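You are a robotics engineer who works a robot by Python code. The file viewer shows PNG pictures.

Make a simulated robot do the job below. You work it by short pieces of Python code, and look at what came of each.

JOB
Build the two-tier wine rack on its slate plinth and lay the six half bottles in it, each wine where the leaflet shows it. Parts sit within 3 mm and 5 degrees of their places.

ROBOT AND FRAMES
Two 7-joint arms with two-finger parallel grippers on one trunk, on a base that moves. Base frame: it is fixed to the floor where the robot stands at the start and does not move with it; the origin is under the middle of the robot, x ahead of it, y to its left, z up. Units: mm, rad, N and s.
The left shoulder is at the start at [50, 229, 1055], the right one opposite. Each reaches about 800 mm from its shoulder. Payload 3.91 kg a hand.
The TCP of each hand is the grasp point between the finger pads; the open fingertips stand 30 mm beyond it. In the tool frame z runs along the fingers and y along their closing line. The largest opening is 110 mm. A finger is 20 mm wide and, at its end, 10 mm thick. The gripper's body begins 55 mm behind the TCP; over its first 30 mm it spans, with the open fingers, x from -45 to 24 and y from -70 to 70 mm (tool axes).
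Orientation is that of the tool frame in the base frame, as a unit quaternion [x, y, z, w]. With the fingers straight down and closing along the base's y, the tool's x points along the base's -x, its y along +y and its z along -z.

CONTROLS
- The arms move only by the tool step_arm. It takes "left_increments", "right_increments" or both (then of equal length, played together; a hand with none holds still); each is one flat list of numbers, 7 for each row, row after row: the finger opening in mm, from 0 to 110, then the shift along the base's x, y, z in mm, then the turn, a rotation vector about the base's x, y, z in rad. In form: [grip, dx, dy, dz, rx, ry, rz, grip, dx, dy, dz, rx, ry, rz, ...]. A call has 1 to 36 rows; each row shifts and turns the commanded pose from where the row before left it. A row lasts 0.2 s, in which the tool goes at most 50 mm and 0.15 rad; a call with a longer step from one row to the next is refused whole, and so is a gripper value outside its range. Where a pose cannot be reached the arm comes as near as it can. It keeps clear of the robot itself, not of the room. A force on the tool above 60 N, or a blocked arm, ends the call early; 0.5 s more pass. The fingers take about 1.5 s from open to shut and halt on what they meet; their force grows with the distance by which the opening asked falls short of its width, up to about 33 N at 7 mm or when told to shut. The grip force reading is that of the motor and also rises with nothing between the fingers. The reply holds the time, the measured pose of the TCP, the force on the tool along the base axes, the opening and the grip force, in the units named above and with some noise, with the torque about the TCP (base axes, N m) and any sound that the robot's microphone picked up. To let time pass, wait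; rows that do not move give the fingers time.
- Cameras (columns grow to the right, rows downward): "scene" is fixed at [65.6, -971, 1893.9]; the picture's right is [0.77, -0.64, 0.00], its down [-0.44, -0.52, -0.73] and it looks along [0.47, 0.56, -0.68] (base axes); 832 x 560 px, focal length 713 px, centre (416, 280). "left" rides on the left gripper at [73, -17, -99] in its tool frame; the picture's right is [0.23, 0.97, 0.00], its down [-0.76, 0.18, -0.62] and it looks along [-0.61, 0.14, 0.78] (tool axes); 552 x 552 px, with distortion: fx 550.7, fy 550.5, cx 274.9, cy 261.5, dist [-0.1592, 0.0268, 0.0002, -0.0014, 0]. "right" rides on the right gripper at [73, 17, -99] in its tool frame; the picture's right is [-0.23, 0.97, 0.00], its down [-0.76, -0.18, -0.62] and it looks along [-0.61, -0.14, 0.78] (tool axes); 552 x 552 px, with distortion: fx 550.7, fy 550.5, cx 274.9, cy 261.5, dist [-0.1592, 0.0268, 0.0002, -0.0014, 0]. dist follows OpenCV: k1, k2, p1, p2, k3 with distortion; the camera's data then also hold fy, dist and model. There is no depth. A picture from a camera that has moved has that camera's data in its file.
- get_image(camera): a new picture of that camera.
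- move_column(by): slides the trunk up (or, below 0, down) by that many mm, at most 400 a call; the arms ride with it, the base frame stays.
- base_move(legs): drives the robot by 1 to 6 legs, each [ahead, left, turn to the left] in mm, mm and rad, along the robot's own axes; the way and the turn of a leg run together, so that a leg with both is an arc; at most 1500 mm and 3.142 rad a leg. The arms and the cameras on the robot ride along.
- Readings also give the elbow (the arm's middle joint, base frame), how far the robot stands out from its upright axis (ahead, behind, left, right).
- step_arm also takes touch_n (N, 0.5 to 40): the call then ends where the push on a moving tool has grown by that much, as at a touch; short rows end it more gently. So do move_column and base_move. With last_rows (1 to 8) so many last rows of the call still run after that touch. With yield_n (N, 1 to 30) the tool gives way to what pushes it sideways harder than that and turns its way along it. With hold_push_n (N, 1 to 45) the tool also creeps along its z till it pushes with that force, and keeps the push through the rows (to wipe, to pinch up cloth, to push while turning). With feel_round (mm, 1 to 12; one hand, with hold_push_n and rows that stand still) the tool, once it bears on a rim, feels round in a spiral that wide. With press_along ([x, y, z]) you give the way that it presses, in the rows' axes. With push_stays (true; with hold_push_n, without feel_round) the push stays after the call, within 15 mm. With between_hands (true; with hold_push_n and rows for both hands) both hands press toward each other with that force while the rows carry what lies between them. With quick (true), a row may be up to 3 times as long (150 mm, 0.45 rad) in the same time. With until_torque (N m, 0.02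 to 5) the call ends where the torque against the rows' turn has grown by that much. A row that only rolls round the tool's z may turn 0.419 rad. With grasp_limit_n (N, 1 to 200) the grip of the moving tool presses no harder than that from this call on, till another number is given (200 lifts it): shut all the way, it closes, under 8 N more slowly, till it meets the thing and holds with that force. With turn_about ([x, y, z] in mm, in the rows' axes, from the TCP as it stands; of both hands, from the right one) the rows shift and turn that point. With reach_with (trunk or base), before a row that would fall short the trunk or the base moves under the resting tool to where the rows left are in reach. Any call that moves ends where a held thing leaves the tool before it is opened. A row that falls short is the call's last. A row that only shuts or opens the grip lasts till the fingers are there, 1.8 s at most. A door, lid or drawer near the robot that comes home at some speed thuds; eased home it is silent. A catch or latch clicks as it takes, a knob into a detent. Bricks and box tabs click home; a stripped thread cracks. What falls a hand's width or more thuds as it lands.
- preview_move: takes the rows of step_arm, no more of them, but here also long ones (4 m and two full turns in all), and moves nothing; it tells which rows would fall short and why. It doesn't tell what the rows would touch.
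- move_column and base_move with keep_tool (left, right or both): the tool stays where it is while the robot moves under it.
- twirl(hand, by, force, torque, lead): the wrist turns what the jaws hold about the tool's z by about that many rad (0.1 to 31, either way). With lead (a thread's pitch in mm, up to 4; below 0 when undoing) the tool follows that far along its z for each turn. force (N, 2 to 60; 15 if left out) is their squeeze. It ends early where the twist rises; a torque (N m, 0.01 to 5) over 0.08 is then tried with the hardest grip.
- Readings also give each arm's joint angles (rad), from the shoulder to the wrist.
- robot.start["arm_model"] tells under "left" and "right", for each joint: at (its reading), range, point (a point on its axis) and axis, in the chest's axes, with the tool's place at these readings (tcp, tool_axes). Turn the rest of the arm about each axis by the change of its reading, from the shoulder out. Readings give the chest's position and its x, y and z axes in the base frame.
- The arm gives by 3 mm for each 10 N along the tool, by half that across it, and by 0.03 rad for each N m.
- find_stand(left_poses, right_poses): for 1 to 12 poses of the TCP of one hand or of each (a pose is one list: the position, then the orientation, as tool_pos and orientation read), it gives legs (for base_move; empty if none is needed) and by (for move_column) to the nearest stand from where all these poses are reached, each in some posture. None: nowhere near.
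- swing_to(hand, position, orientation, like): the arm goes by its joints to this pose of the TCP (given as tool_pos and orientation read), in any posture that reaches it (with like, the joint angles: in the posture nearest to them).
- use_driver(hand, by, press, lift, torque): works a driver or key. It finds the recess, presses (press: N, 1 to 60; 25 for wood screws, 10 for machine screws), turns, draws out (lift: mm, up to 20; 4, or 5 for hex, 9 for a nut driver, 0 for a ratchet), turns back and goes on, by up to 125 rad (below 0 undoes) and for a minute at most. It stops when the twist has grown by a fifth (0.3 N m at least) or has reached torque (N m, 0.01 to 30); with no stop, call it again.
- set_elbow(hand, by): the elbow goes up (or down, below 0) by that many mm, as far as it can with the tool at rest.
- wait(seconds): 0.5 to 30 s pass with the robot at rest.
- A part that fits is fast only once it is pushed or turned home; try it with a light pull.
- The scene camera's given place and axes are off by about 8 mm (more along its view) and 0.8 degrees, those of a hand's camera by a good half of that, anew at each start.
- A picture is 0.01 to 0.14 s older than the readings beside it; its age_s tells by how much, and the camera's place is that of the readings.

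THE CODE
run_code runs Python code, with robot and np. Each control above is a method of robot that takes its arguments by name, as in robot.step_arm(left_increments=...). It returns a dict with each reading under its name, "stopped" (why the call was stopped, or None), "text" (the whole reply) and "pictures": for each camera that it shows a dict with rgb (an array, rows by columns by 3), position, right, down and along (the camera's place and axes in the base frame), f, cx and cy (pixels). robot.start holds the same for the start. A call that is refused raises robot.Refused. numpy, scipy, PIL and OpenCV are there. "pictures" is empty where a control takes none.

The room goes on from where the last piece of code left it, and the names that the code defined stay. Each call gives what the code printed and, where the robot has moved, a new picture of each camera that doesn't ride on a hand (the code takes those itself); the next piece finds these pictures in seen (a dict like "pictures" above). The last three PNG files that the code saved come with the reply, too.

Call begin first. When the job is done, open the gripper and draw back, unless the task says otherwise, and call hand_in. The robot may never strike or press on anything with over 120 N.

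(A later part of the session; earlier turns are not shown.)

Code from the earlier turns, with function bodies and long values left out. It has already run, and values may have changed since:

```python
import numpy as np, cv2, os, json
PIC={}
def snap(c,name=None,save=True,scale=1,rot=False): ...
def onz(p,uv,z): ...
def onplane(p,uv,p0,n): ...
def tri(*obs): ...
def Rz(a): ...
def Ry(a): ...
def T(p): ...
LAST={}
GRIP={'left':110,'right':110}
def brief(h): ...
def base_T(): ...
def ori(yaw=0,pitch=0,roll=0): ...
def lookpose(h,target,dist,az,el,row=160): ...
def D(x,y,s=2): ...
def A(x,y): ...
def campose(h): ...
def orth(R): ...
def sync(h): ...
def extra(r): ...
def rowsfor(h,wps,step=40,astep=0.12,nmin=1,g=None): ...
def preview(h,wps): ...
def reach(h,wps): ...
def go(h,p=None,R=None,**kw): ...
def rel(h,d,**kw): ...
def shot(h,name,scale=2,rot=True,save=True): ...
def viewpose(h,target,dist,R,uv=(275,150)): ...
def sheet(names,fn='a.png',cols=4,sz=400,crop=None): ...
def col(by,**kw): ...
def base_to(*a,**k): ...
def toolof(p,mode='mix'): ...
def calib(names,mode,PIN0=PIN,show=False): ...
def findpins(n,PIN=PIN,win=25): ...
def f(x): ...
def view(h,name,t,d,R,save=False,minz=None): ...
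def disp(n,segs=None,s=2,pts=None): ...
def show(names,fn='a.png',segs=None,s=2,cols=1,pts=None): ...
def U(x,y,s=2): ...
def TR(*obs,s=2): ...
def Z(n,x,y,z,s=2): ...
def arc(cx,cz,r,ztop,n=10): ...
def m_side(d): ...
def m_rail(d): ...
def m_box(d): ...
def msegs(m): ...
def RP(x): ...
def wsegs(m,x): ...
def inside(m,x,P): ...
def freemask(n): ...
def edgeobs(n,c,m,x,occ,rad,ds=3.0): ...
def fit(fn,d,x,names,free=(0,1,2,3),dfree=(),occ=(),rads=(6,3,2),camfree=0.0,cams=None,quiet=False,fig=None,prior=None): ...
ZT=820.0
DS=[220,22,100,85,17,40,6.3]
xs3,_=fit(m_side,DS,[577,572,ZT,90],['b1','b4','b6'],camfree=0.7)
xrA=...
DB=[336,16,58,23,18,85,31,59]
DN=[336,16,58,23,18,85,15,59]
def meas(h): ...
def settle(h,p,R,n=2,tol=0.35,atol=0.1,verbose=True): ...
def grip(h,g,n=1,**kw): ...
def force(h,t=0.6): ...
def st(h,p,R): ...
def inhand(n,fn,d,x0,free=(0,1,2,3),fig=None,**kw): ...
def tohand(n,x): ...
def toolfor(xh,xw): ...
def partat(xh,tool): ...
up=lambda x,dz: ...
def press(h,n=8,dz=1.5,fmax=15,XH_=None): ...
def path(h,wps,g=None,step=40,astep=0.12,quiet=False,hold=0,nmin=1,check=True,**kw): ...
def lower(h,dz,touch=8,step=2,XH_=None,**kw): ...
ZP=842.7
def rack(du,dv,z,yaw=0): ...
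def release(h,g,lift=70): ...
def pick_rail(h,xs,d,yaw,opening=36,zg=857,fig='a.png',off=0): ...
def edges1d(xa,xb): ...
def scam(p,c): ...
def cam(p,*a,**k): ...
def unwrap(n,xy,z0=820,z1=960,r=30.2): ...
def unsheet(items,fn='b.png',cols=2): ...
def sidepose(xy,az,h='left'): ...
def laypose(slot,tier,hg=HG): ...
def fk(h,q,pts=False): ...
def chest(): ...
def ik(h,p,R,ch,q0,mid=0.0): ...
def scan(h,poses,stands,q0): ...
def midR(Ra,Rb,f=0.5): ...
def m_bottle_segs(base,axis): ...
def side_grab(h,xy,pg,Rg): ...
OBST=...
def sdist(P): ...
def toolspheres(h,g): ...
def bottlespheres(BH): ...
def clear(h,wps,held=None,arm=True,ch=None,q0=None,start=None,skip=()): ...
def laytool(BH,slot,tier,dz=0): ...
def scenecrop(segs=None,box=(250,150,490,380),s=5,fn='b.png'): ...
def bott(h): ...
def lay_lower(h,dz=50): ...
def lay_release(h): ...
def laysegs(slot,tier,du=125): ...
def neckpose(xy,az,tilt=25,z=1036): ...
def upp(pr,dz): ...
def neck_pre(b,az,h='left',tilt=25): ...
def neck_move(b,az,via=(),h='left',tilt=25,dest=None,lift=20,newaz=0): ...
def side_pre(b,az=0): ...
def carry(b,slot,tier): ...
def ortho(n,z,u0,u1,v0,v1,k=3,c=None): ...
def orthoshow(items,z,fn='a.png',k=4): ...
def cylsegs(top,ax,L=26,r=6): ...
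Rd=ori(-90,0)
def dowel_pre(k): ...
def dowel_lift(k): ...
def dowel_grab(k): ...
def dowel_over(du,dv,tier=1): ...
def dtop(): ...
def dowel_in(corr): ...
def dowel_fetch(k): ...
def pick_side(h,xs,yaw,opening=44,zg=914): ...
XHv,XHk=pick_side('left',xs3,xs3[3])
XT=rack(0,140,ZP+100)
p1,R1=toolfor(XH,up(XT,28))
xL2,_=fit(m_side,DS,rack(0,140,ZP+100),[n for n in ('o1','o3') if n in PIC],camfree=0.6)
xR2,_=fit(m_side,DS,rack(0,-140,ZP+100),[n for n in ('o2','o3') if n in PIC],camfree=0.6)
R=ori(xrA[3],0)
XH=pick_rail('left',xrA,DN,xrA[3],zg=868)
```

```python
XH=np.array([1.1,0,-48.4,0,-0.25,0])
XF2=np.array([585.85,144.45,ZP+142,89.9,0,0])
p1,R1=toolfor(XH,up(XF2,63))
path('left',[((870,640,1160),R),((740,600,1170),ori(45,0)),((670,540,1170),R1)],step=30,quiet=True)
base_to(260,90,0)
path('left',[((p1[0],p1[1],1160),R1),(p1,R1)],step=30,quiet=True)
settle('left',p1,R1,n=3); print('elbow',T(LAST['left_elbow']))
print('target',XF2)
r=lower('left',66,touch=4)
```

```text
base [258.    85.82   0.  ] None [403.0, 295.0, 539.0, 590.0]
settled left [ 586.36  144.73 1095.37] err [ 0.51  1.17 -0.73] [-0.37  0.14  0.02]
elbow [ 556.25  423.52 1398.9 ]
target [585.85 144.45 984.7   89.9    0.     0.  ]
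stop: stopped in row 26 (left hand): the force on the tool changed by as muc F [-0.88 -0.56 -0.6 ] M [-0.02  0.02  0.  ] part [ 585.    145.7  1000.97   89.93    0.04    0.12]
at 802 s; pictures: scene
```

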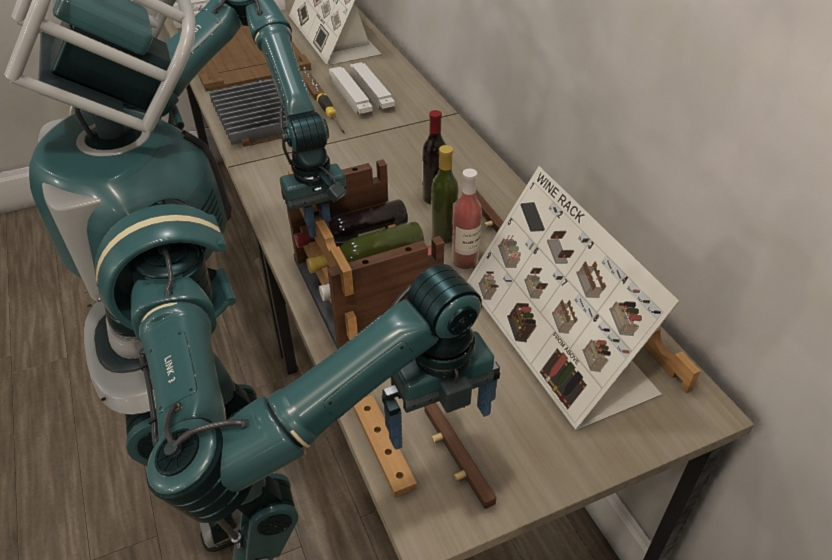

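```python
rel('left',[0.4,-1.3,1],quiet=True,check=False); print(partat(XH,meas('left')))
press('left',n=6,dz=1.0,fmax=5)
```

```text
[ 584.34  144.27 1001.38   89.91   -0.07    0.19]
cmd z 1049.4 F [-1.37  0.83 -2.03] M [ 0.04 -0.02  0.01] part [ 584.36  144.15 1001.37   89.91   -0.07    0.17]
cmd z 1048.4 F [-2.85  1.58  2.34] M [ 0.07 -0.01  0.02] part [ 584.55  144.16 1001.28   89.93   -0.13    0.11]
cmd z 1047.4 F [-1.34  1.14 -0.07] M [ 0.29 -0.01  0.07] part [585.9  144.51 999.59  89.91  -0.46   0.1 ]
cmd z 1046.4 F [-1.03  0.51 -1.26] M [ 0.03 -0.    0.02] part [585.46 144.3  997.68  89.92   0.     0.24]
cmd z 1045.4 F [-0.21 -0.18 -1.75] M [ 0.05 -0.02  0.05] part [585.5  144.34 997.21  89.92   0.06   0.21]
cmd z 1044.4 F [ 0.09  0.37 -2.02] M [-0.04  0.03 -0.02] part [585.9  143.72 995.09  89.94   0.03   0.2 ]
at 807 s; pictures: scene
```

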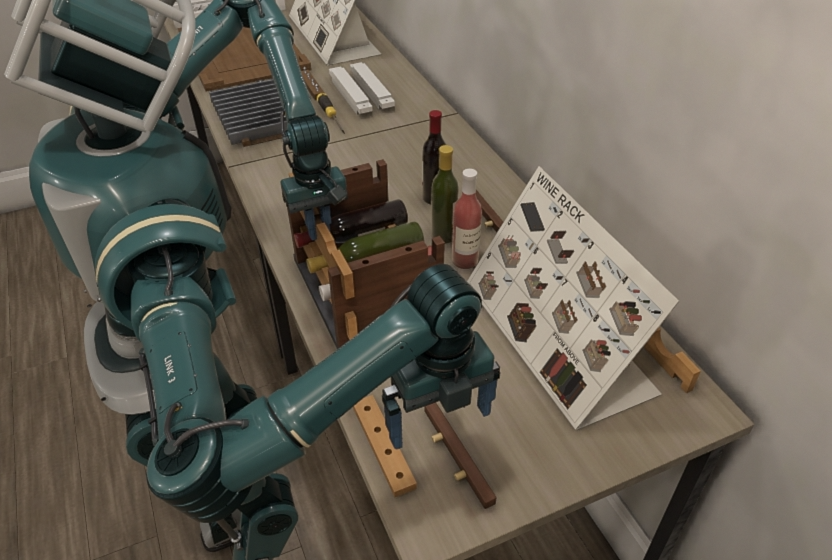

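```python
r=lower('left',14,touch=6); press('left',n=6,dz=1.5,fmax=9)
assert abs(partat(XH,meas('left'))[2]-984.7)<2
release('left',40); GRIP['left']=110
go('left',(600,420,1200),ori(90,0),quiet=True)
S3=snap('scene','s3',save=False); c=cam('s3')
for nm,uv,z in [('rail end bottom',(687,390),820),('rail end top near',(692,375),878),('rail end top far',(699,372),878),('foot corner',(660.5,394),820),('leaf br',(577,428),820),('table corner',(752,425),820),('table fr',(398,558),820)]: print(nm,onz(c,uv,z))
scenecrop(box=(560,280,780,480),s=5,fn='a.png')
```

```text
stop: stopped in row 7 (left hand): the force on the tool changed by as much F [-0.26 -0.18 -2.1 ] M [-0.02  0.02  0.  ] part [585.96 144.2  984.53  89.93   0.28  -0.  ]
cmd z 1031.4 F [-0.07  0.29  2.2 ] M [ 0.04 -0.02 -0.01] part [585.93 144.11 984.22  89.93   0.28  -0.02]
cmd z 1029.9 F [-0.24  0.34  5.48] M [ 0.06  0.03 -0.04] part [585.94 144.11 984.22  89.93   0.28  -0.03]
cmd z 1028.4 F [-0.06  1.42 10.66] M [0.04 0.07 0.  ] part [585.92 144.1  984.22  89.93   0.28  -0.04]
left p=[ 585.78  143.67 1033.2 ] z=[-0.0, -0.01, -1.0] y=[-1.0, 0.003, 0.0] F=[ 0.56 -0.15 -0.4 ] open=39.8 gf=0.1 stop=None
lifted None
rail end bottom [1130.32 -344.67  820.  ]
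rail end top near [1117.57 -351.5   878.  ]
rail end top far [1133.85 -351.09  878.  ]
foot corner [1078.87 -332.03  820.  ]
leaf br [ 893.7  -333.09  820.  ]
table corner [1184.8  -455.84  820.  ]
table fr [ 506.26 -424.93  820.  ]
at 818 s; pictures: scene, a.png
```

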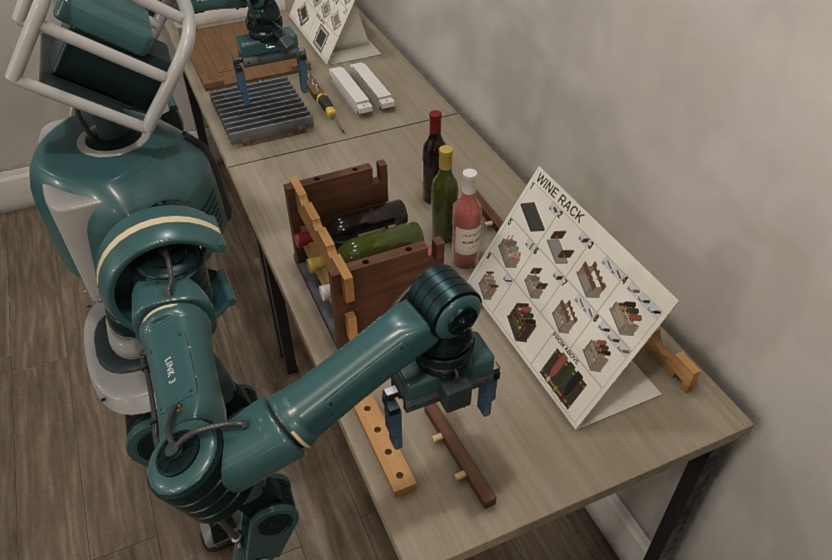

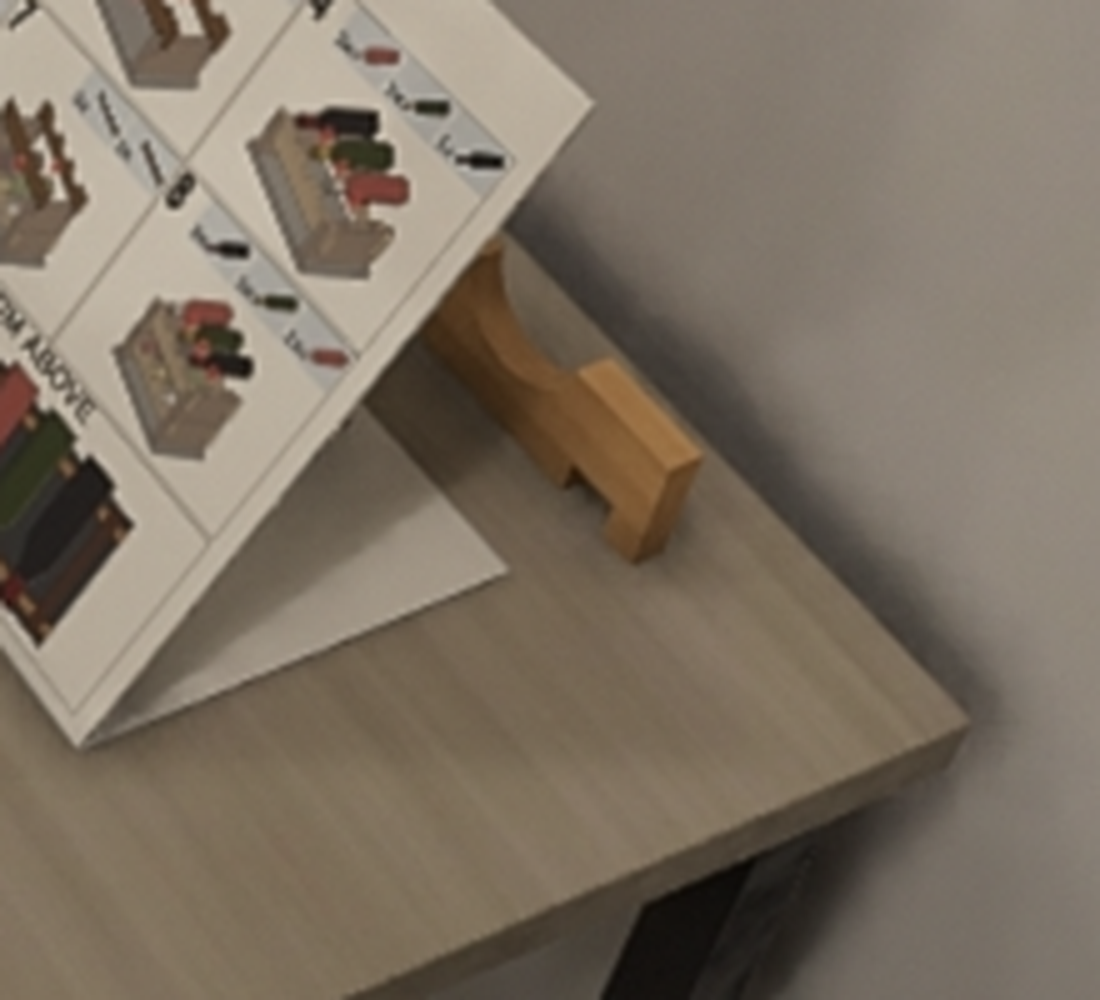

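```python
go('right',(600,-350,1200),Rd,quiet=True)
base_to(280,-250,0)
def lookat(h,name,campos,target,up180=False):
    d=np.array(target,float)-campos; dist=np.linalg.norm(d); az=np.degrees(np.arctan2(d[1],d[0])); el=np.degrees(np.arcsin(-d[2]/dist))
    p,R=lookpose(h,target,dist,az,el)
    if reach(h,[(p,R)]): go(h,p,R,quiet=True); shot(h,name,save=False); print(name,p,T(LAST[h+'_elbow']))
lookat('right','p1',np.array([560,-720,1300]),(700,-1900,300))
lookat('right','p2',np.array([600,-700,1300]),(1300,-1200,200))
lookat('right','p3',np.array([650,-650,1250]),(1150,-400,820))
show([n for n in ('p1','p2','p3') if n in PIC],s=1.5,cols=2)
```

```text
base [ 282.29 -248.17    0.01] None [410.0, 295.0, 591.0, 597.0]
UNREACH right hand would fall short: row 1, 2, 3 (row 1: joint 6 at its end (1 is at the shoulder); short by 33.0 mm and 0.122 rad; another posture of the arm reaches the last pose; with reach_with the robot looks for a place from which the rows are in reach)
p2 [ 672.87 -751.48 1217.58] [ 385.6  -786.08 1264.6 ]
UNREACH right hand would fall short: row 4, 5 (row 4: joint 7 at its end (1 is at the shoulder); short by 13.0 mm and 0.087 rad; another posture of the arm reaches the last pose; with reach_with the robot looks for a place from which the rows are in reach)
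at 825 s; pictures: scene, a.png
```

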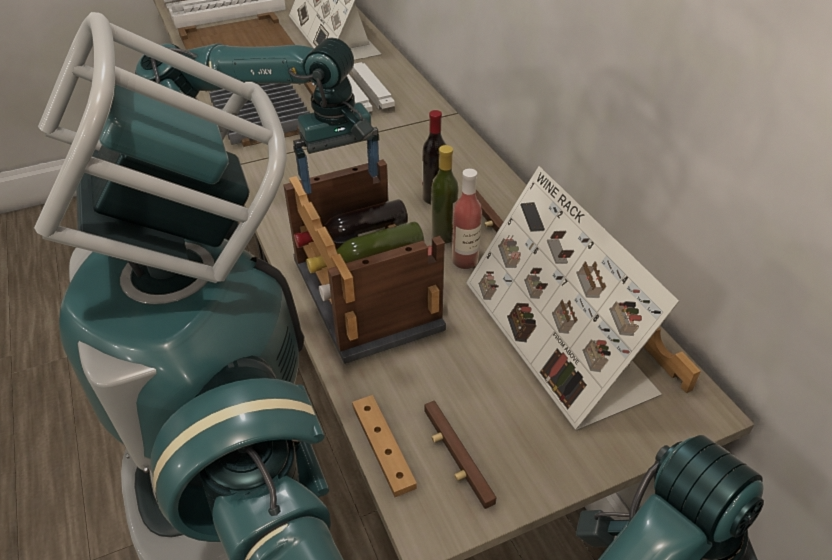

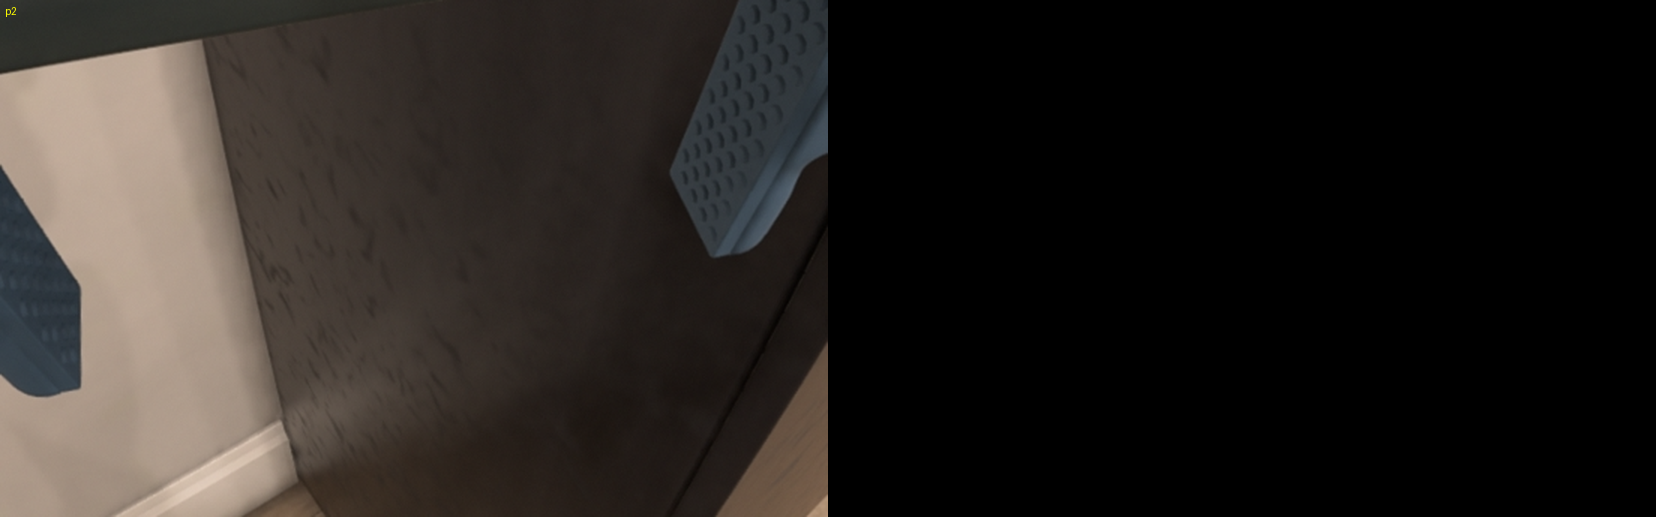

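```python
for q in [(298,478),(243,517),(328,517)]: print(q,Z('p2',*q,0,s=1.5))
X=Z('p2',298,478,0,s=1.5); c=cam('p2'); print(c['position'])
for q in [(203,42),(280,420),(667,516),(826,228),(716,516),(826,342),(826,492),(450,2)]: print(q,onplane(c,U(*q,s=1.5),X,[0,1,0]))
for q in [(280,420),(112,516),(203,42)]: print('wall',q,[onplane(c,U(*q,s=1.5),[uu,0,0],[1,0,0]).round(0).tolist() for uu in (X[0],X[0]+20)])
show(['a3','a6'],s=1.5,cols=2)
for q in [(850,168),(895,0),(808,168)]: print('a3',[onplane(cam('a3'),U(*q),[uu,0,0],[1,0,0]).round(0).tolist() for uu in (X[0],X[0]+20)])
```

```text
(298, 478) [1199.83 -897.84    0.  ]
(243, 517) [ 2542.72 -1479.53     0.  ]
(328, 517) [ 2394.3  -1680.79     0.  ]
[ 600.05 -703.44 1303.33]
(203, 42) [1197.4  -897.84  874.98]
(280, 420) [1219.16 -897.84  166.8 ]
(667, 516) [ 659.03 -897.84  905.96]
(826, 228) [ 656.99 -897.84 1121.14]
(716, 516) [ 639.67 -897.84  941.79]
(826, 342) [ 639.94 -897.84 1080.23]
(826, 492) [ 611.02 -897.84 1015.3 ]
(450, 2) [ 844.07 -897.84 1101.91]
wall (280, 420) [[1200.0, -892.0, 202.0], [1220.0, -898.0, 166.0]]
wall (112, 516) [[1200.0, -624.0, 201.0], [1220.0, -622.0, 165.0]]
wall (203, 42) [[1200.0, -899.0, 873.0], [1220.0, -905.0, 859.0]]
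a3 [[1200.0, -899.0, 166.0], [1220.0, -922.0, 130.0]]
a3 [[1200.0, -887.0, 440.0], [1220.0, -909.0, 414.0]]
a3 [[1200.0, -831.0, 203.0], [1220.0, -852.0, 169.0]]
at 825 s; pictures: a.png
```

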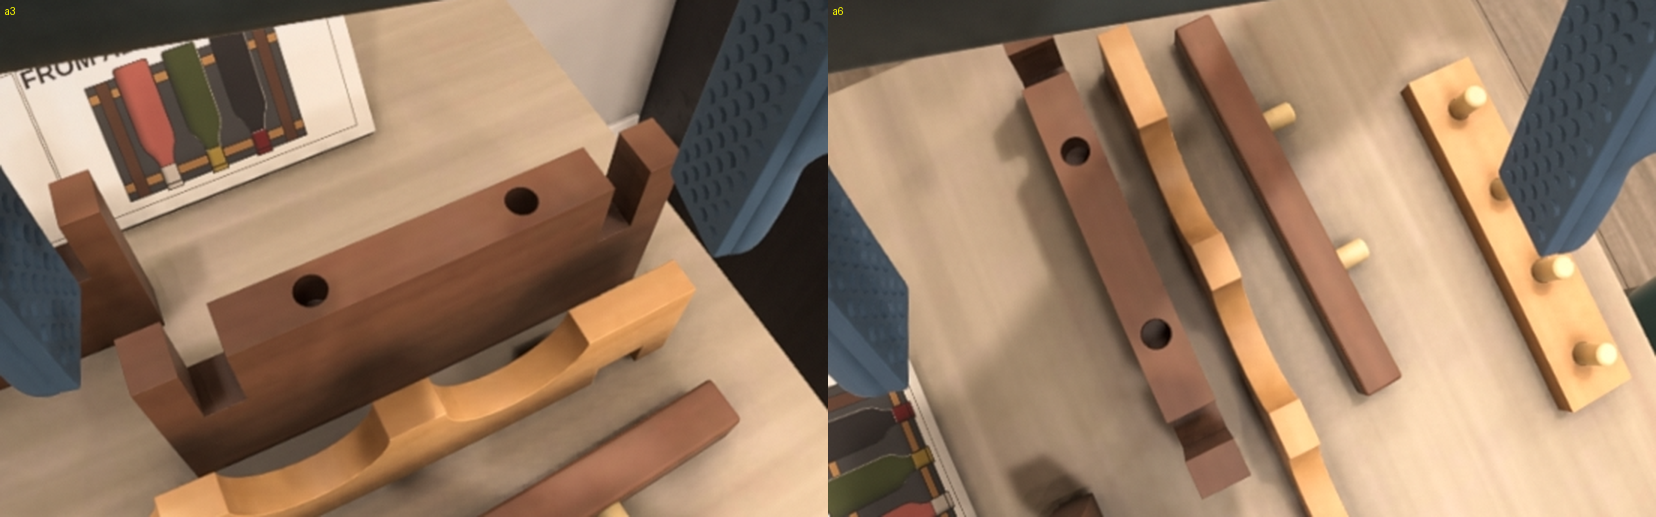

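```python
OBST['cab']=('box',(610,1300,-1700,-895,0,2200))
go('right',(600,-650,1180),ori(-60,0),quiet=True)
def tryview(h,name,p,R):
    if clear(h,[(p,R)])>40 and reach(h,[(p,R)]): go(h,p,R,quiet=True); shot(h,name,save=False); print(name,T(LAST[h+'_elbow']))
tryview('right','p4',(600,-660,1130),ori(-70,0))
tryview('right','p5',(540,-680,1130),ori(-100,5))
tryview('right','p6',(560,-680,1130),ori(-170,-15))
tryview('right','p7',(600,-680,1100),ori(-240,-10))
show([n for n in ('p4','p5','p6','p7') if n in PIC],s=1.5,cols=2)
```

```text
clearance [(('arm', 'cab'), 169), (('hand', 'cab'), 179), (('hand', 'table'), 336), (('hand', 'cap1'), 344), (('hand', 'dowels'), 394)] joint margin 0.38
p4 [ 337.79 -791.52 1251.5 ]
clearance [(('hand', 'cab'), 168), (('arm', 'cab'), 185), (('hand', 'table'), 345), (('hand', 'cap1'), 356), (('hand', 'dowels'), 404)] joint margin 0.22
p5 [ 269.85 -784.13 1265.5 ]
clearance [(('hand', 'cab'), 146), (('arm', 'cab'), 169), (('hand', 'table'), 326), (('hand', 'cap1'), 342), (('hand', 'dowels'), 371)] joint margin 0.2
p6 [ 224.06 -769.79 1272.5 ]
clearance [(('hand', 'cab'), 128), (('arm', 'cab'), 180), (('hand', 'table'), 317), (('hand', 'cap1'), 326), (('hand', 'dowels'), 367)] joint margin 0.21
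p7 [ 319.28 -793.3  1259.7 ]
at 835 s; pictures: scene, a.png
```

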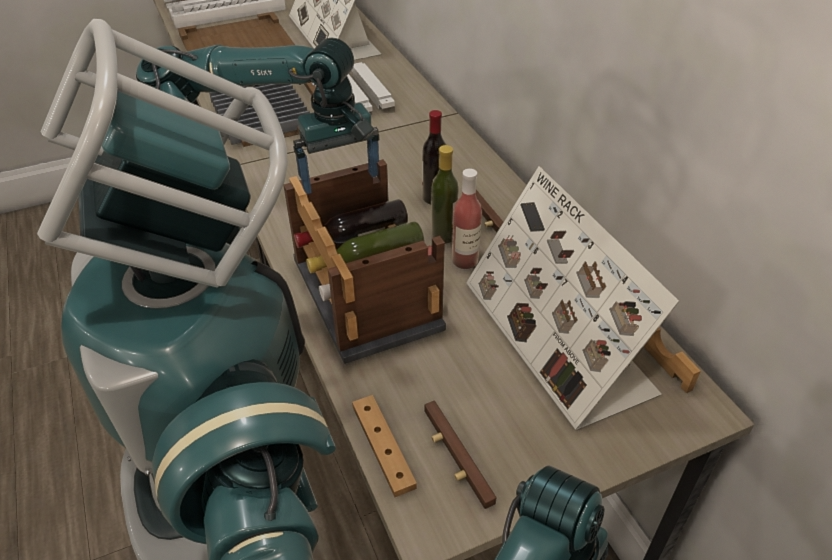

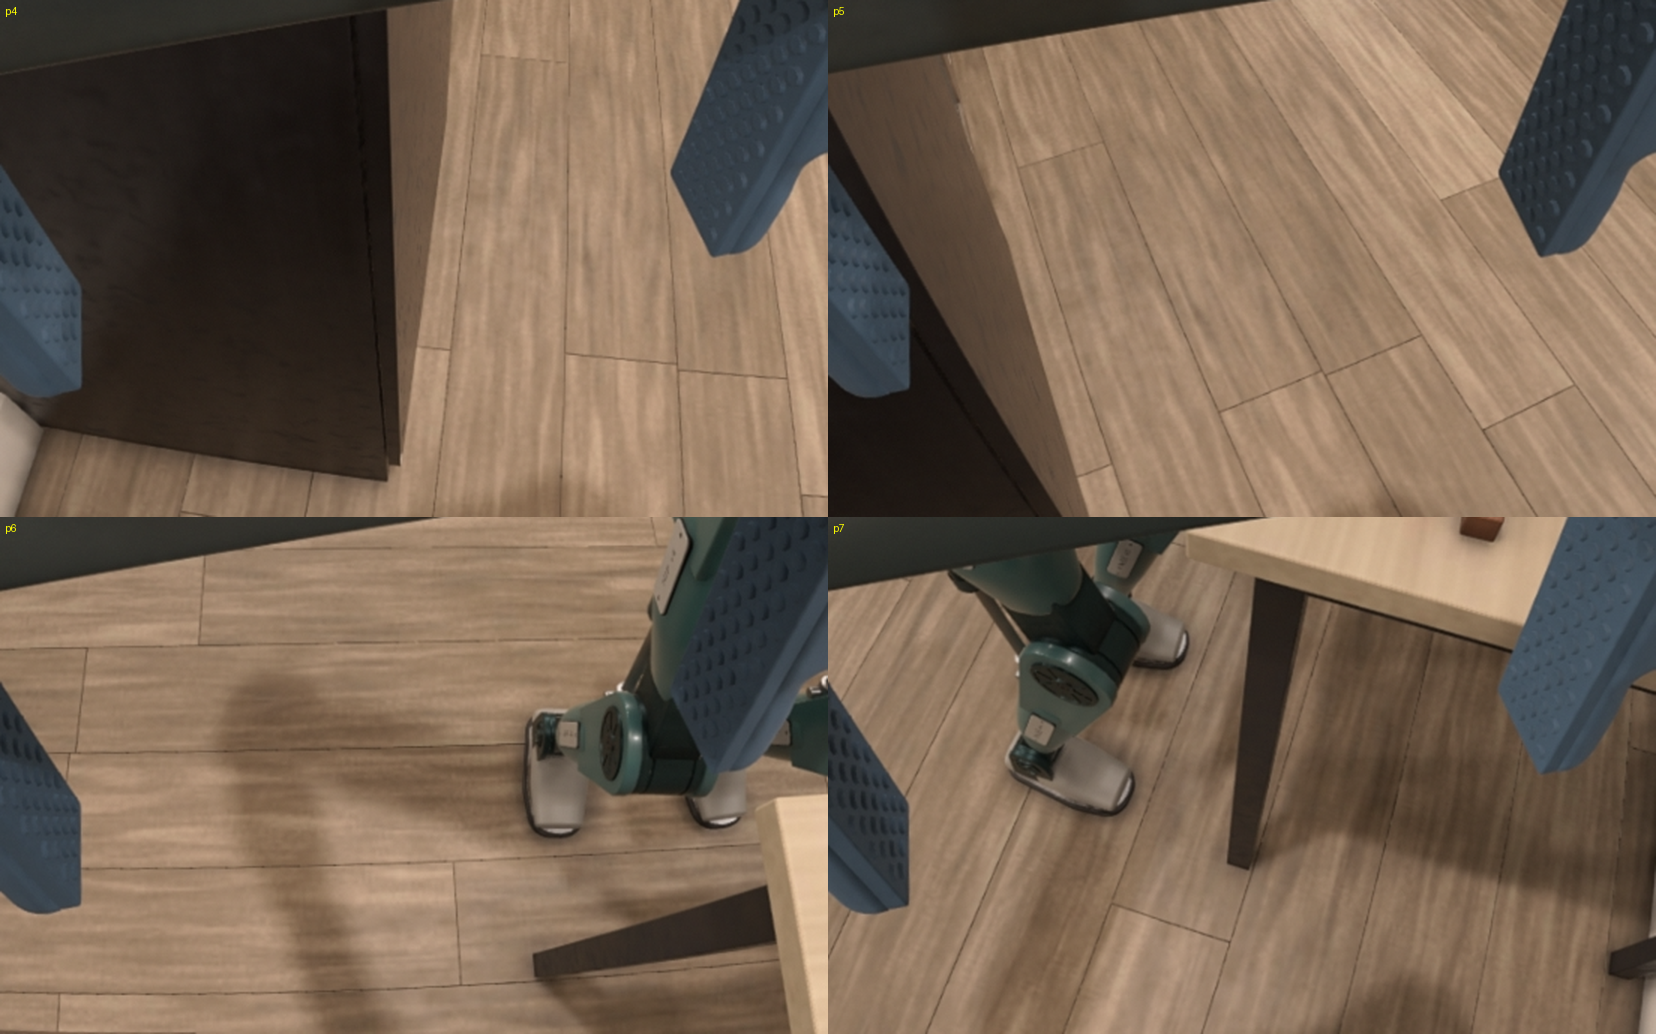

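```python
def ZZ(n,x,y,z): return onz(cam(n),(551-((x%828+.5)/1.5-.5),344-((y%517+.5)/1.5-.5)),z)
def PX(n,x,y): return (cam(n),(551-((x%828+.5)/1.5-.5),344-((y%517+.5)/1.5-.5)))
print('cab',ZZ('p4',387,480,0),ZZ('p4',44,428,0),ZZ('p4',400,464,60))
print('leg foot',ZZ('p6',535,955,0),ZZ('p6',535,977,0),ZZ('p7',1228,865,0),ZZ('p7',1248,869,0))
print('table corner',ZZ('p6',760,805,820),ZZ('p7',1188,535,820))
print('back leg',ZZ('p7',1610,973,0))
b=base_T(); print('base',b,chest()[0])
print('right foot',[ (ZZ('p6',*q,10)-[b[0],b[1],0]).round(0).tolist() for q in [(553,837),(524,800),(530,711),(586,810),(718,827),(746,800)]])
print('knee',tri(PX('p6',610,745),PX('p7',1065,680))[0]-[b[0],b[1],0])
kn=tri(PX('p6',610,745),PX('p7',1065,680))[0]
print('knee front',ZZ('p6',625,794,kn[2])-[b[0],b[1],0],ZZ('p6',700,794,kn[2])-[b[0],b[1],0])
print(LAST['stands out'])
```

```text
cab [ 661.45 -902.32    0.  ] [1194.89 -898.6     0.  ] [ 642.99 -911.53   60.  ]
leg foot [ 555.71 -427.64    0.  ] [ 586.86 -430.58    0.  ] [ 557.49 -437.75    0.  ] [ 587.36 -434.67    0.  ]
table corner [ 516.65 -463.77  820.  ] [ 515.79 -457.77  820.  ]
back leg [1143.48 -436.53    0.  ]
base [ 282.34 -248.36    0.01] [ 281.08 -251.63 1248.5 ]
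right foot [[103.0, -137.0, 10.0], [43.0, -176.0, 10.0], [-100.0, -151.0, 10.0], [64.0, -80.0, 10.0], [103.0, 130.0, 10.0], [63.0, 185.0, 10.0]]
knee [ 118.65 -211.14  560.55]
knee front [ 165.48 -202.93  560.55] [ 169.2  -134.53  560.55]
[408.0, 295.0, 592.0, 602.0]
at 835 s; pictures: none, as the robot has not moved
```

```python
OBST['cab']=('box',(635,1300,-1700,-895,0,2200)); OBST['wall']=('box',(1208,1400,-2000,2000,0,3000)); OBST.pop('railA')
def railpose(v,tilt,roll,z,camup=True):
    R=ori(-90,-tilt) if camup else ori(90,tilt)
    return np.array([1138,v,z]),Ry(np.radians(-roll))@R
pr,Rr=railpose(-312,30,12,868); print(Rr)
qR=[1.7,1.2,-1.5,1.5,-1.4,1.4,0.8]
for cu in (True,False):
    scan('right',[upp(railpose(-330,30,12,868,cu),290),upp(railpose(-312,30,12,868,cu),60),railpose(-312,30,12,868,cu),(np.array([780,-370,868]),ori(-90,-30) if cu else ori(90,30))],[(430,-645,1245,75),(430,-645,1180,75),(400,-645,1180,75),(400,-645,1180,90)],qR if cu else [1.7,1.2,-1.5,1.5,-1.4,1.4,-2])
b=base_T()
go('right',(b[0]+320,b[1]-300,1210),ori(-165,-20))
go('left',(b[0]+310,b[1]+330,1210),ori(90,-10))
print(LAST['stands out'],T(LAST['right_elbow'])-[b[0],b[1],0])
```

```text
[[-0.1   0.98  0.18]
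 [ 0.87  0.    0.5 ]
 [ 0.49  0.21 -0.85]]
(430, -645, 1245, 75) 0.76(j6) el[970, -690, 1250] 1.15(j4) el[970, -660, 1190] 1.00(j4) el[960, -640, 1160] 0.20(j5) el[910, -740, 1070]
(430, -645, 1180, 75) 0.59(j6) el[970, -670, 1200] 1.16(j2) el[970, -670, 1150] 1.16(j4) el[970, -660, 1130] 0.15(j4) el[960, -700, 1090]
(400, -645, 1180, 75) 0.60(j6) el[940, -650, 1210] 1.08(j4) el[940, -650, 1150] 0.98(j4) el[940, -640, 1120] 0.20(j4) el[930, -710, 1120]
(400, -645, 1180, 90) 0.68(j2) el[930, -660, 1240] 0.78(j2) el[940, -620, 1220] 0.89(j2) el[940, -600, 1200] 0.08(j4) el[930, -590, 1260]
(430, -645, 1245, 75) X0.00(j7) el[970, -700, 1280] X0.00(j7) el[970, -630, 1260] X0.00(j7) el[970, -590, 1240] 0.14(j5) el[960, -680, 1150]
(430, -645, 1180, 75) X0.00(j7) el[970, -690, 1240] X0.00(j7) el[970, -660, 1200] X0.00(j7) el[970, -630, 1200] 0.15(j4) el[970, -670, 1130]
(400, -645, 1180, 75) X0.00(j7) el[940, -690, 1240] X0.00(j7) el[940, -650, 1200] X0.00(j7) el[940, -620, 1190] 0.20(j4) el[940, -690, 1150]
(400, -645, 1180, 90) X0.00(j7) el[880, -680, 1340] X0.00(j7) el[920, -570, 1290] 0.32(j1) el[920, -500, 1250] X0.00(j2) el[810, -390, 1330]
right p=[ 600.49 -547.64 1209.8 ] z=[0.331, 0.088, -0.939] y=[0.255, -0.967, -0.001] F=[-0.4  0.3 -0.4] open=109.9 gf=0.0 stop=None
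   err [-1.85  0.73 -0.2 ] [ 0.05 -0.02 -0.22]
left p=[ 591.08   80.45 1210.3 ] z=[0.001, -0.176, -0.984] y=[-1.0, 0.001, -0.002] F=[ 0.33 -0.43  0.4 ] open=110.0 gf=0.1 stop=None
   err [-1.26 -1.19  0.3 ] [-0.15 -0.09 -0.05]
[380.0, 295.0, 599.0, 600.0] [ 101.85 -538.63 1256.1 ]
at 838 s; pictures: scene
```

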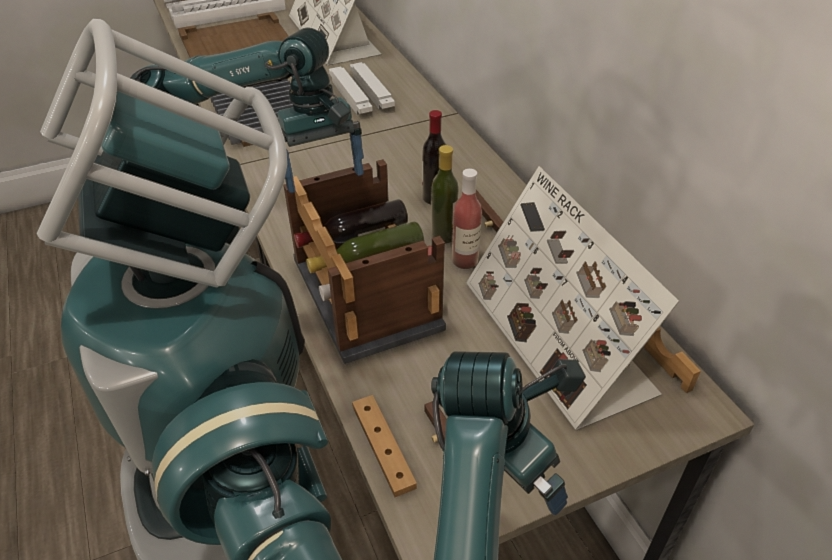

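```python
base_to(160,-330,0)
base_to(160,-330,np.radians(75))
base_to(160,-645,np.radians(75))
base_to(300,-645,np.radians(75))
brief('left');brief('right');print(T(LAST['right_elbow']),T(LAST['left_elbow']))
```

```text
base [ 158.29 -334.03    0.  ] None [380.0, 295.0, 599.0, 601.0]
base [ 157.87 -329.58    1.31] None [380.0, 295.0, 599.0, 600.0]
base [ 161.78 -644.67    1.31] None [380.0, 295.0, 599.0, 600.0]
base [ 296.44 -641.83    1.31] None [380.0, 295.0, 600.0, 599.0]
left p=[  57.95 -258.25 1210.  ] z=[0.17, -0.047, -0.984] y=[-0.262, -0.965, 0.001] F=[-0.06 -0.54 -0.1 ] open=110.0 gf=0.1 stop=None
right p=[ 666.97 -411.99 1211.2 ] z=[0.001, 0.343, -0.939] y=[1.0, -0.004, -0.0] F=[-0.24 -1.   -0.1 ] open=109.9 gf=0.0 stop=None
[ 843.17 -682.6  1257.1 ] [-194.95 -420.65 1288.3 ]
at 849 s; pictures: scene
```

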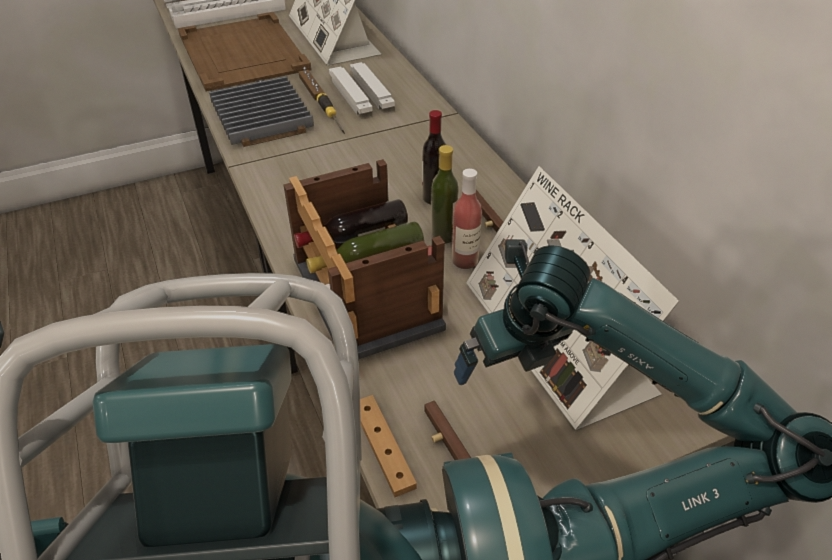

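```python
t0=LAST['time']; base_to(400,-648,np.radians(75)); print(LAST['time']-t0)
p,R=railpose(-330,30,12,1170); p[0]=1110
c=clear('right',[(p,R)]); assert c>25
go('right',p,R,step=25); print(T(LAST['right_elbow'])); shot('right','q1',save=False)
xrC=np.array([1138,-177,ZT,90,0,0.])
show('q1',segs=wsegs(m_rail(DB),xrC))
```

```text
>> stops so far: 1 | stopped in leg 1: the robot was blocked (the scanner: something stands in the base's way); the commanded pose is now the measured one
base [ 335.53 -646.01    1.31] stopped in leg 1: the robot was blocked (the scanner: something stands in the base's way); the commanded pose is now the measured one [380.0, 295.0, 599.0, 600.0]
3.5
clearance [(('hand', 'wall'), 24), (('hand', 'leaflet'), 47), (('arm', 'wall'), 77), (('arm', 'cab'), 79), (('arm', 'leaflet'), 208)] joint margin 0.29
Traceback (most recent call last):
  File "code96", line 4, in <module>
    c=clear('right',[(p,R)]); assert c>25
                                     ^^^^
AssertionError
at 852 s; pictures: scene
```

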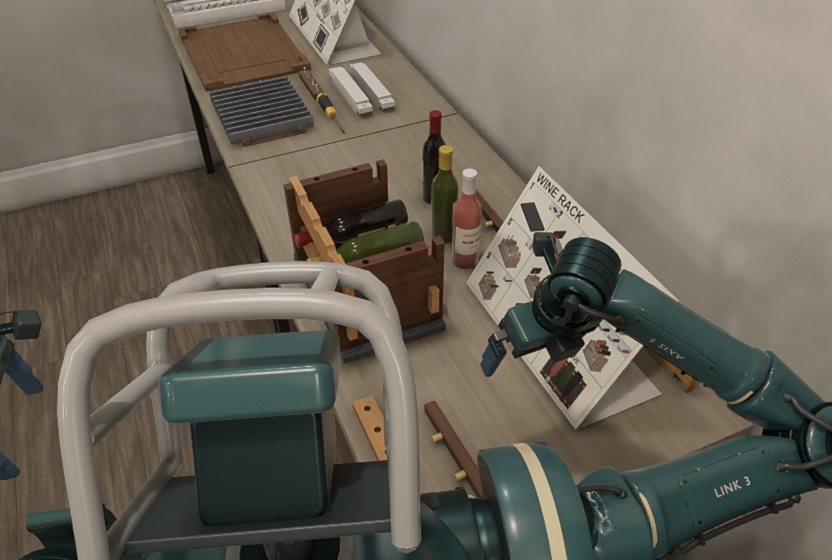

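```python
scan('right',[upp(railpose(-330,30,12,868),290),upp(railpose(-312,30,12,868),60),railpose(-312,30,12,868),(np.array([780,-370,868]),ori(-90,-30))],[(388,-700,1245,88),(388,-700,1180,88),(388,-700,1130,88)],qR)
base_to(320,-690,np.radians(88))
r=base_to(390,-700,np.radians(88))
print(T(LAST['right_elbow']),T(LAST['left_elbow'])); brief('right')
```

```text
(388, -700, 1245, 88) 0.75(j6) el[930, -660, 1250] 0.85(j4) el[920, -620, 1200] 0.66(j4) el[910, -600, 1160] 0.35(j5) el[840, -760, 1050]
(388, -700, 1180, 88) 0.53(j6) el[930, -630, 1190] 0.97(j4) el[930, -640, 1170] 0.86(j4) el[920, -620, 1140] 0.23(j4) el[930, -670, 1190]
(388, -700, 1130, 88) 0.41(j6) el[920, -610, 1170] 1.00(j2) el[930, -650, 1130] 0.96(j4) el[930, -640, 1110] 0.15(j4) el[930, -700, 1160]
  >> stops so far: 1
base [ 318.39 -685.93    1.53] None [379.0, 295.0, 599.0, 600.0]
  >> stops so far: 1
base [ 389.72 -705.77    1.54] None [380.0, 295.0, 599.0, 601.0]
[ 927.77 -618.1  1254.5 ] [-141.24 -601.36 1289.5 ]
right p=[ 698.9  -392.94 1210.3 ] z=[-0.078, 0.335, -0.939] y=[0.974, 0.225, -0.001] F=[-0.23  0.45  0.  ] open=109.9 gf=0.1 stop=None
at 856 s; pictures: scene
```

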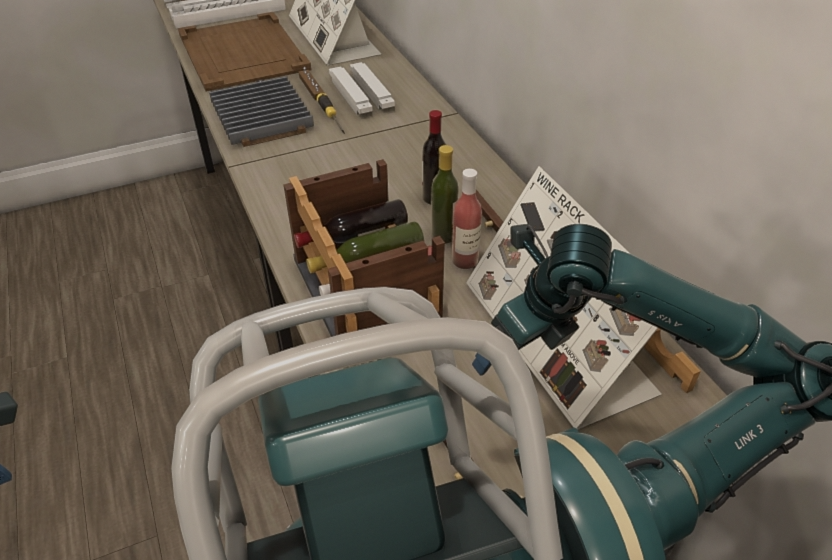

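```python
p,R=railpose(-260,30,12,1190); p[0]=1085
c=clear('right',[(p,R)]); assert c>25
go('right',p,R,step=25,g=90); print(T(LAST['right_elbow'])); shot('right','q1',save=False)
p,R=railpose(-430,50,12,1080); p[0]=1085
c=clear('right',[((1085,-430,1190),R),(p,R)]); assert c>25
path('right',[((1085,-430,1190),R),(p,R)],step=25); shot('right','q2',save=False)
xrC=np.array([1138,-177,ZT,90,0,0.])
show(['q1','q2'],segs=wsegs(m_rail(DB),xrC))
```

```text
clearance [(('hand', 'wall'), 49), (('hand', 'leaflet'), 66), (('arm', 'wall'), 102), (('arm', 'cab'), 127), (('arm', 'leaflet'), 211)] joint margin 0.27
  >> stops so far: 1
right p=[1084.88 -261.28 1189.5 ] z=[0.185, 0.5, -0.846] y=[0.977, -0.001, 0.213] F=[ 0.07 -0.6   1.  ] open=90.0 gf=0.0 stop=None
   err [-0.12 -1.28 -0.5 ] [ 0.04 -0.31 -0.03]
[ 928.02 -605.67 1244.4 ]
clearance [(('arm', 'cab'), 23), (('hand', 'wall'), 58), (('hand', 'leaflet'), 66), (('arm', 'wall'), 93), (('arm', 'leaflet'), 209)] joint margin 0.42
Traceback (most recent call last):
  File "code98", line 6, in <module>
    c=clear('right',[((1085,-430,1190),R),(p,R)]); assert c>25
                                                          ^^^^
AssertionError
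at 860 s; pictures: scene
```

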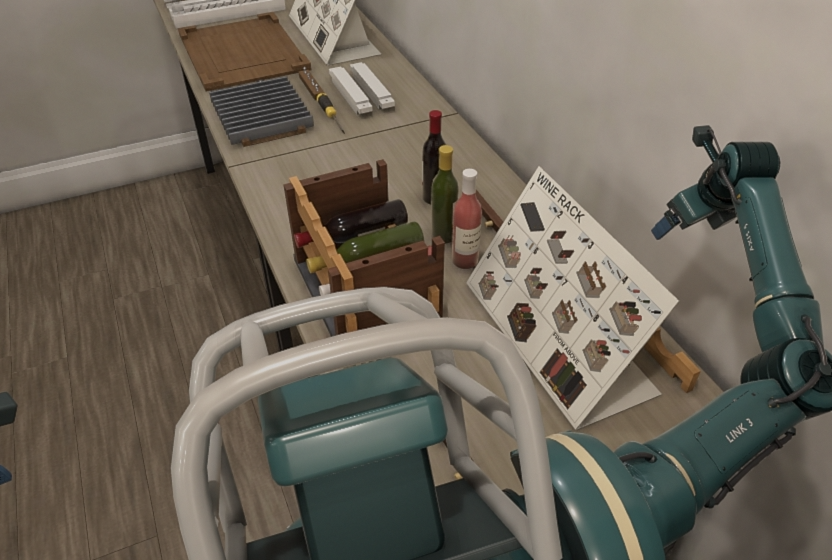

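```python
_extra=extra
def extra(r):
    r=dict(r); r['text']='\n'.join(l for l in r['text'].split('\n') if not l.startswith('stops so far')); _extra(r)
p,R=railpose(-390,38,12,1160); p[0]=1095
c=clear('right',[(p,R)]); assert c>25
go('right',p,R,step=25); shot('right','q2',save=False); print(T(LAST['right_elbow']))
xrC=np.array([1138,-177,ZT,90,0,0.])
show(['q1','q2'],segs=wsegs(m_rail(DB),xrC))
```

```text
clearance [(('hand', 'leaflet'), 46), (('hand', 'wall'), 49), (('arm', 'cab'), 74), (('arm', 'wall'), 89), (('arm', 'leaflet'), 208)] joint margin 0.59
right p=[1094.69 -389.3  1160.6 ] z=[0.168, 0.614, -0.771] y=[0.978, -0.003, 0.21] F=[-0.15  0.17 -0.6 ] open=90.0 gf=0.1 stop=None
   err [-0.31  0.7   0.6 ] [-0.08 -0.11 -0.22]
[ 911.04 -766.99 1282.  ]
at 861 s; pictures: scene, a.png
```

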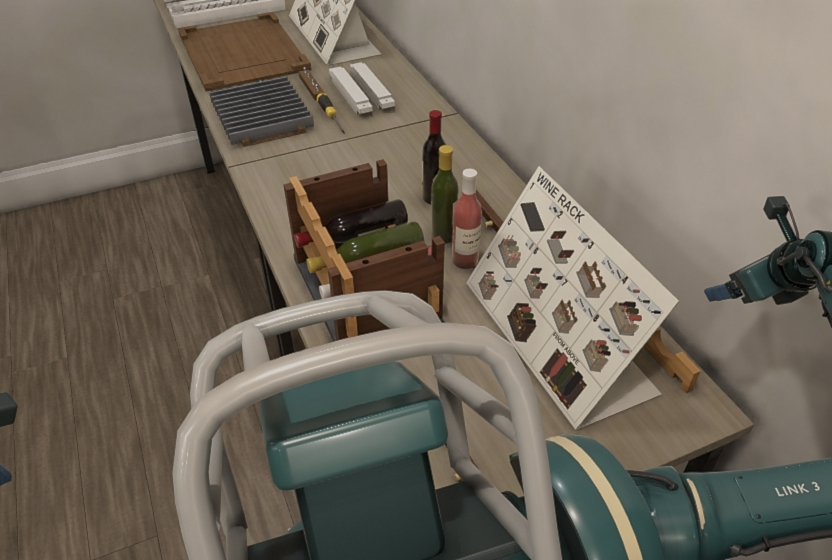

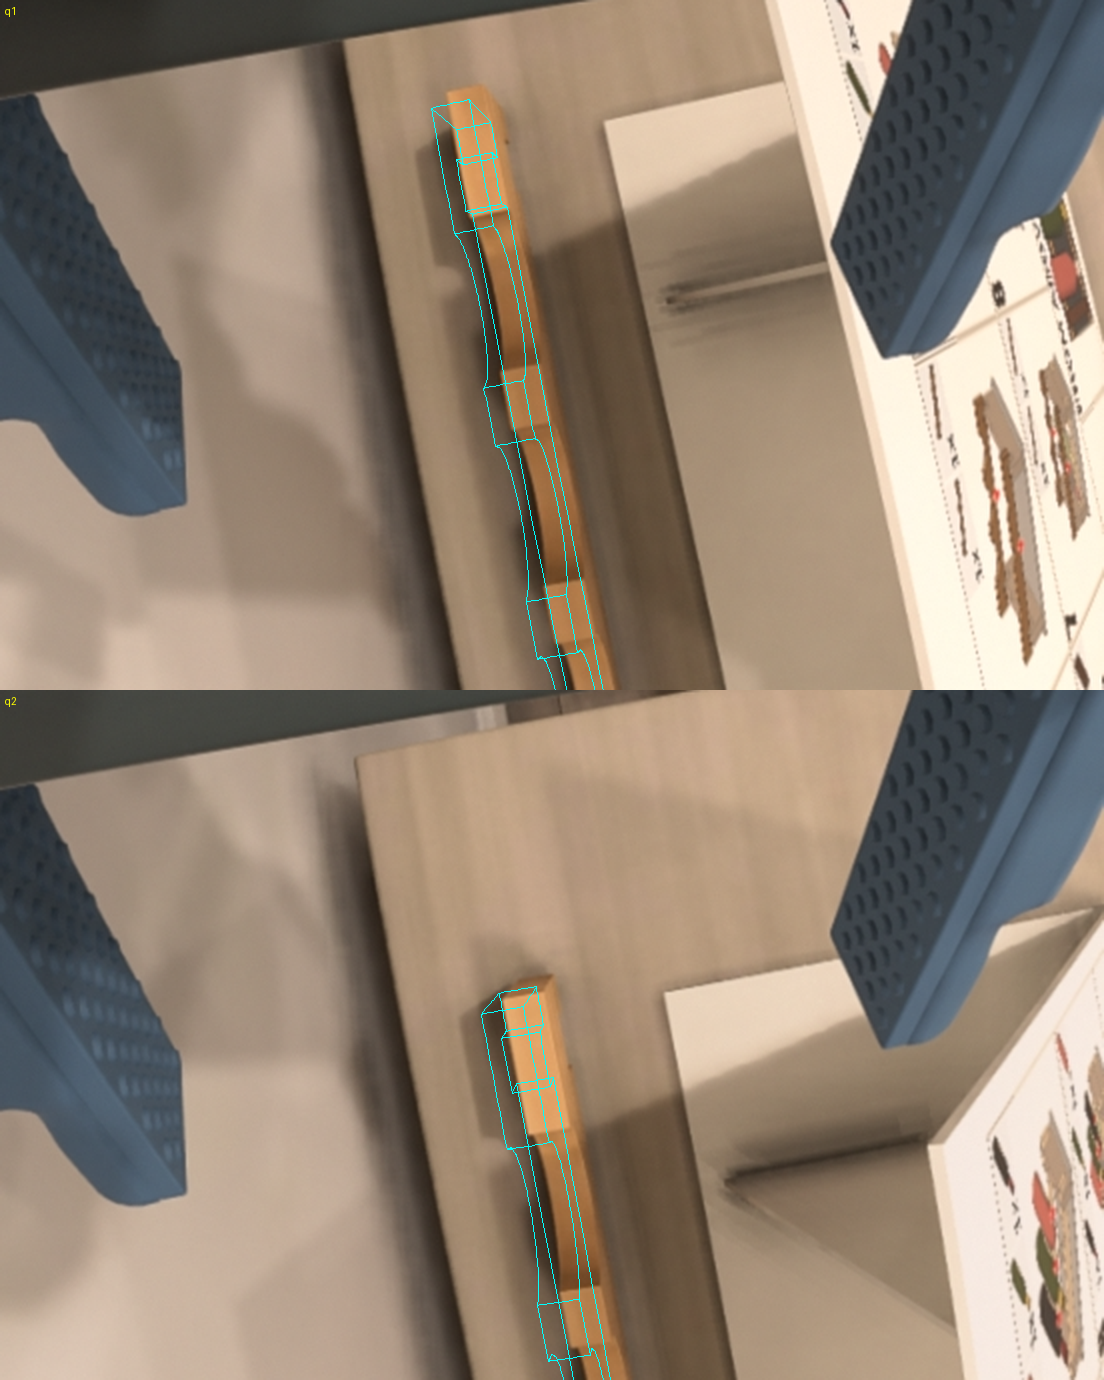

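```python
xrC,_=fit(m_rail,DB,[1130,-181.5,ZT,90],['q1','q2'],free=(0,1,3),camfree=0.6,rads=(8,5,3))
print('foot corner',TR(('q1',605,122),('q2',665,993)),'prop foot',TR(('q1',668,300),('q2',728,1183)))
print('leaf top corner',tri((cam('q2'),U(929,1146)),(cam('s0'),(678.3,300.3))))
print('table corner',Z('q2',357,760,820),Z('q1',345,42,820),Z('q1',460,688,820))
def railpose(v,tilt,roll,z):
    return np.array([xrC[0]-(z-856)*np.tan(np.radians(roll))*1.0,v,z]),Rz(np.radians(xrC[3]-90))@Ry(np.radians(-roll))@ori(-90,-tilt)
OBST['prop']=('box',(900,1070,-266,-256,820,900))
pr,Rr=railpose(xrC[1]-133,30,5,872)
LAST['right_opening']=40
clear('right',[(pr+[-20,-40,230],Rr),(pr+[0,-30,80],Rr),(pr,Rr)],skip=('table',)); print(pr)
```

```text
pose [1129.65 -181.84  820.     90.27    0.      0.  ] dims  n 568 med px 0.24 off [[-0.8, 0.3, 0.0], [0.8, -0.3, -0.0]]
foot corner (array([1078.15, -333.48,  824.87]), [0.9, 0.9]) prop foot (array([1066.72, -250.69,  829.13]), [1.3, 1.3])
leaf top corner (array([1037.77, -333.71, 1084.62]), [0.0, 0.0])
table corner [1188.14 -453.55  820.  ] [1190.49 -397.2   820.  ] [1192.88  -98.23  820.  ]
clearance [(('hand', 'wall'), 13), (('hand', 'leaflet'), 28), (('arm', 'wall'), 38), (('hand', 'prop'), 41), (('arm', 'leaflet'), 59)] joint margin 0.61
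[1128.25 -314.84  872.  ]
at 861 s; pictures: none, as the robot has not moved
```

```python
pr,Rr=railpose(xrC[1]-133,30,7,872)
path('right',[(pr+[-15,-60,250],Rr)],g=40,step=20,quiet=True)
r=go('right',pr-Rr[:,2]*75,Rr,step=5,touch_n=5); assert not r['stopped']
settle('right',pr-Rr[:,2]*75,Rr,n=1); print(T(LAST['right_elbow']))
shot('right','q3',save=False); x,_=fit(m_rail,DB,xrC,['q3'],free=(0,1,3)); show('q3',segs=wsegs(m_rail(DB),xrC))
```

```text
right p=[1117.94 -351.92  933.8 ] z=[0.107, 0.5, -0.859] y=[0.992, 0.001, 0.124] F=[ 0.81  0.44 -0.2 ] open=39.6 gf=0.0 stop=None
   err [-2.01  0.46 -2.67] [-0.01 -0.15 -0.23]
settled right [1118.7  -353.72  937.32] err [-1.25 -1.34  0.86] [-0.11 -0.13  0.32]
[ 929.7  -657.87 1236.8 ]
pose [1128.29 -181.94  820.     90.46    0.      0.  ] dims  n 120 med px 0.23 off
at 871 s; pictures: scene, a.png
```

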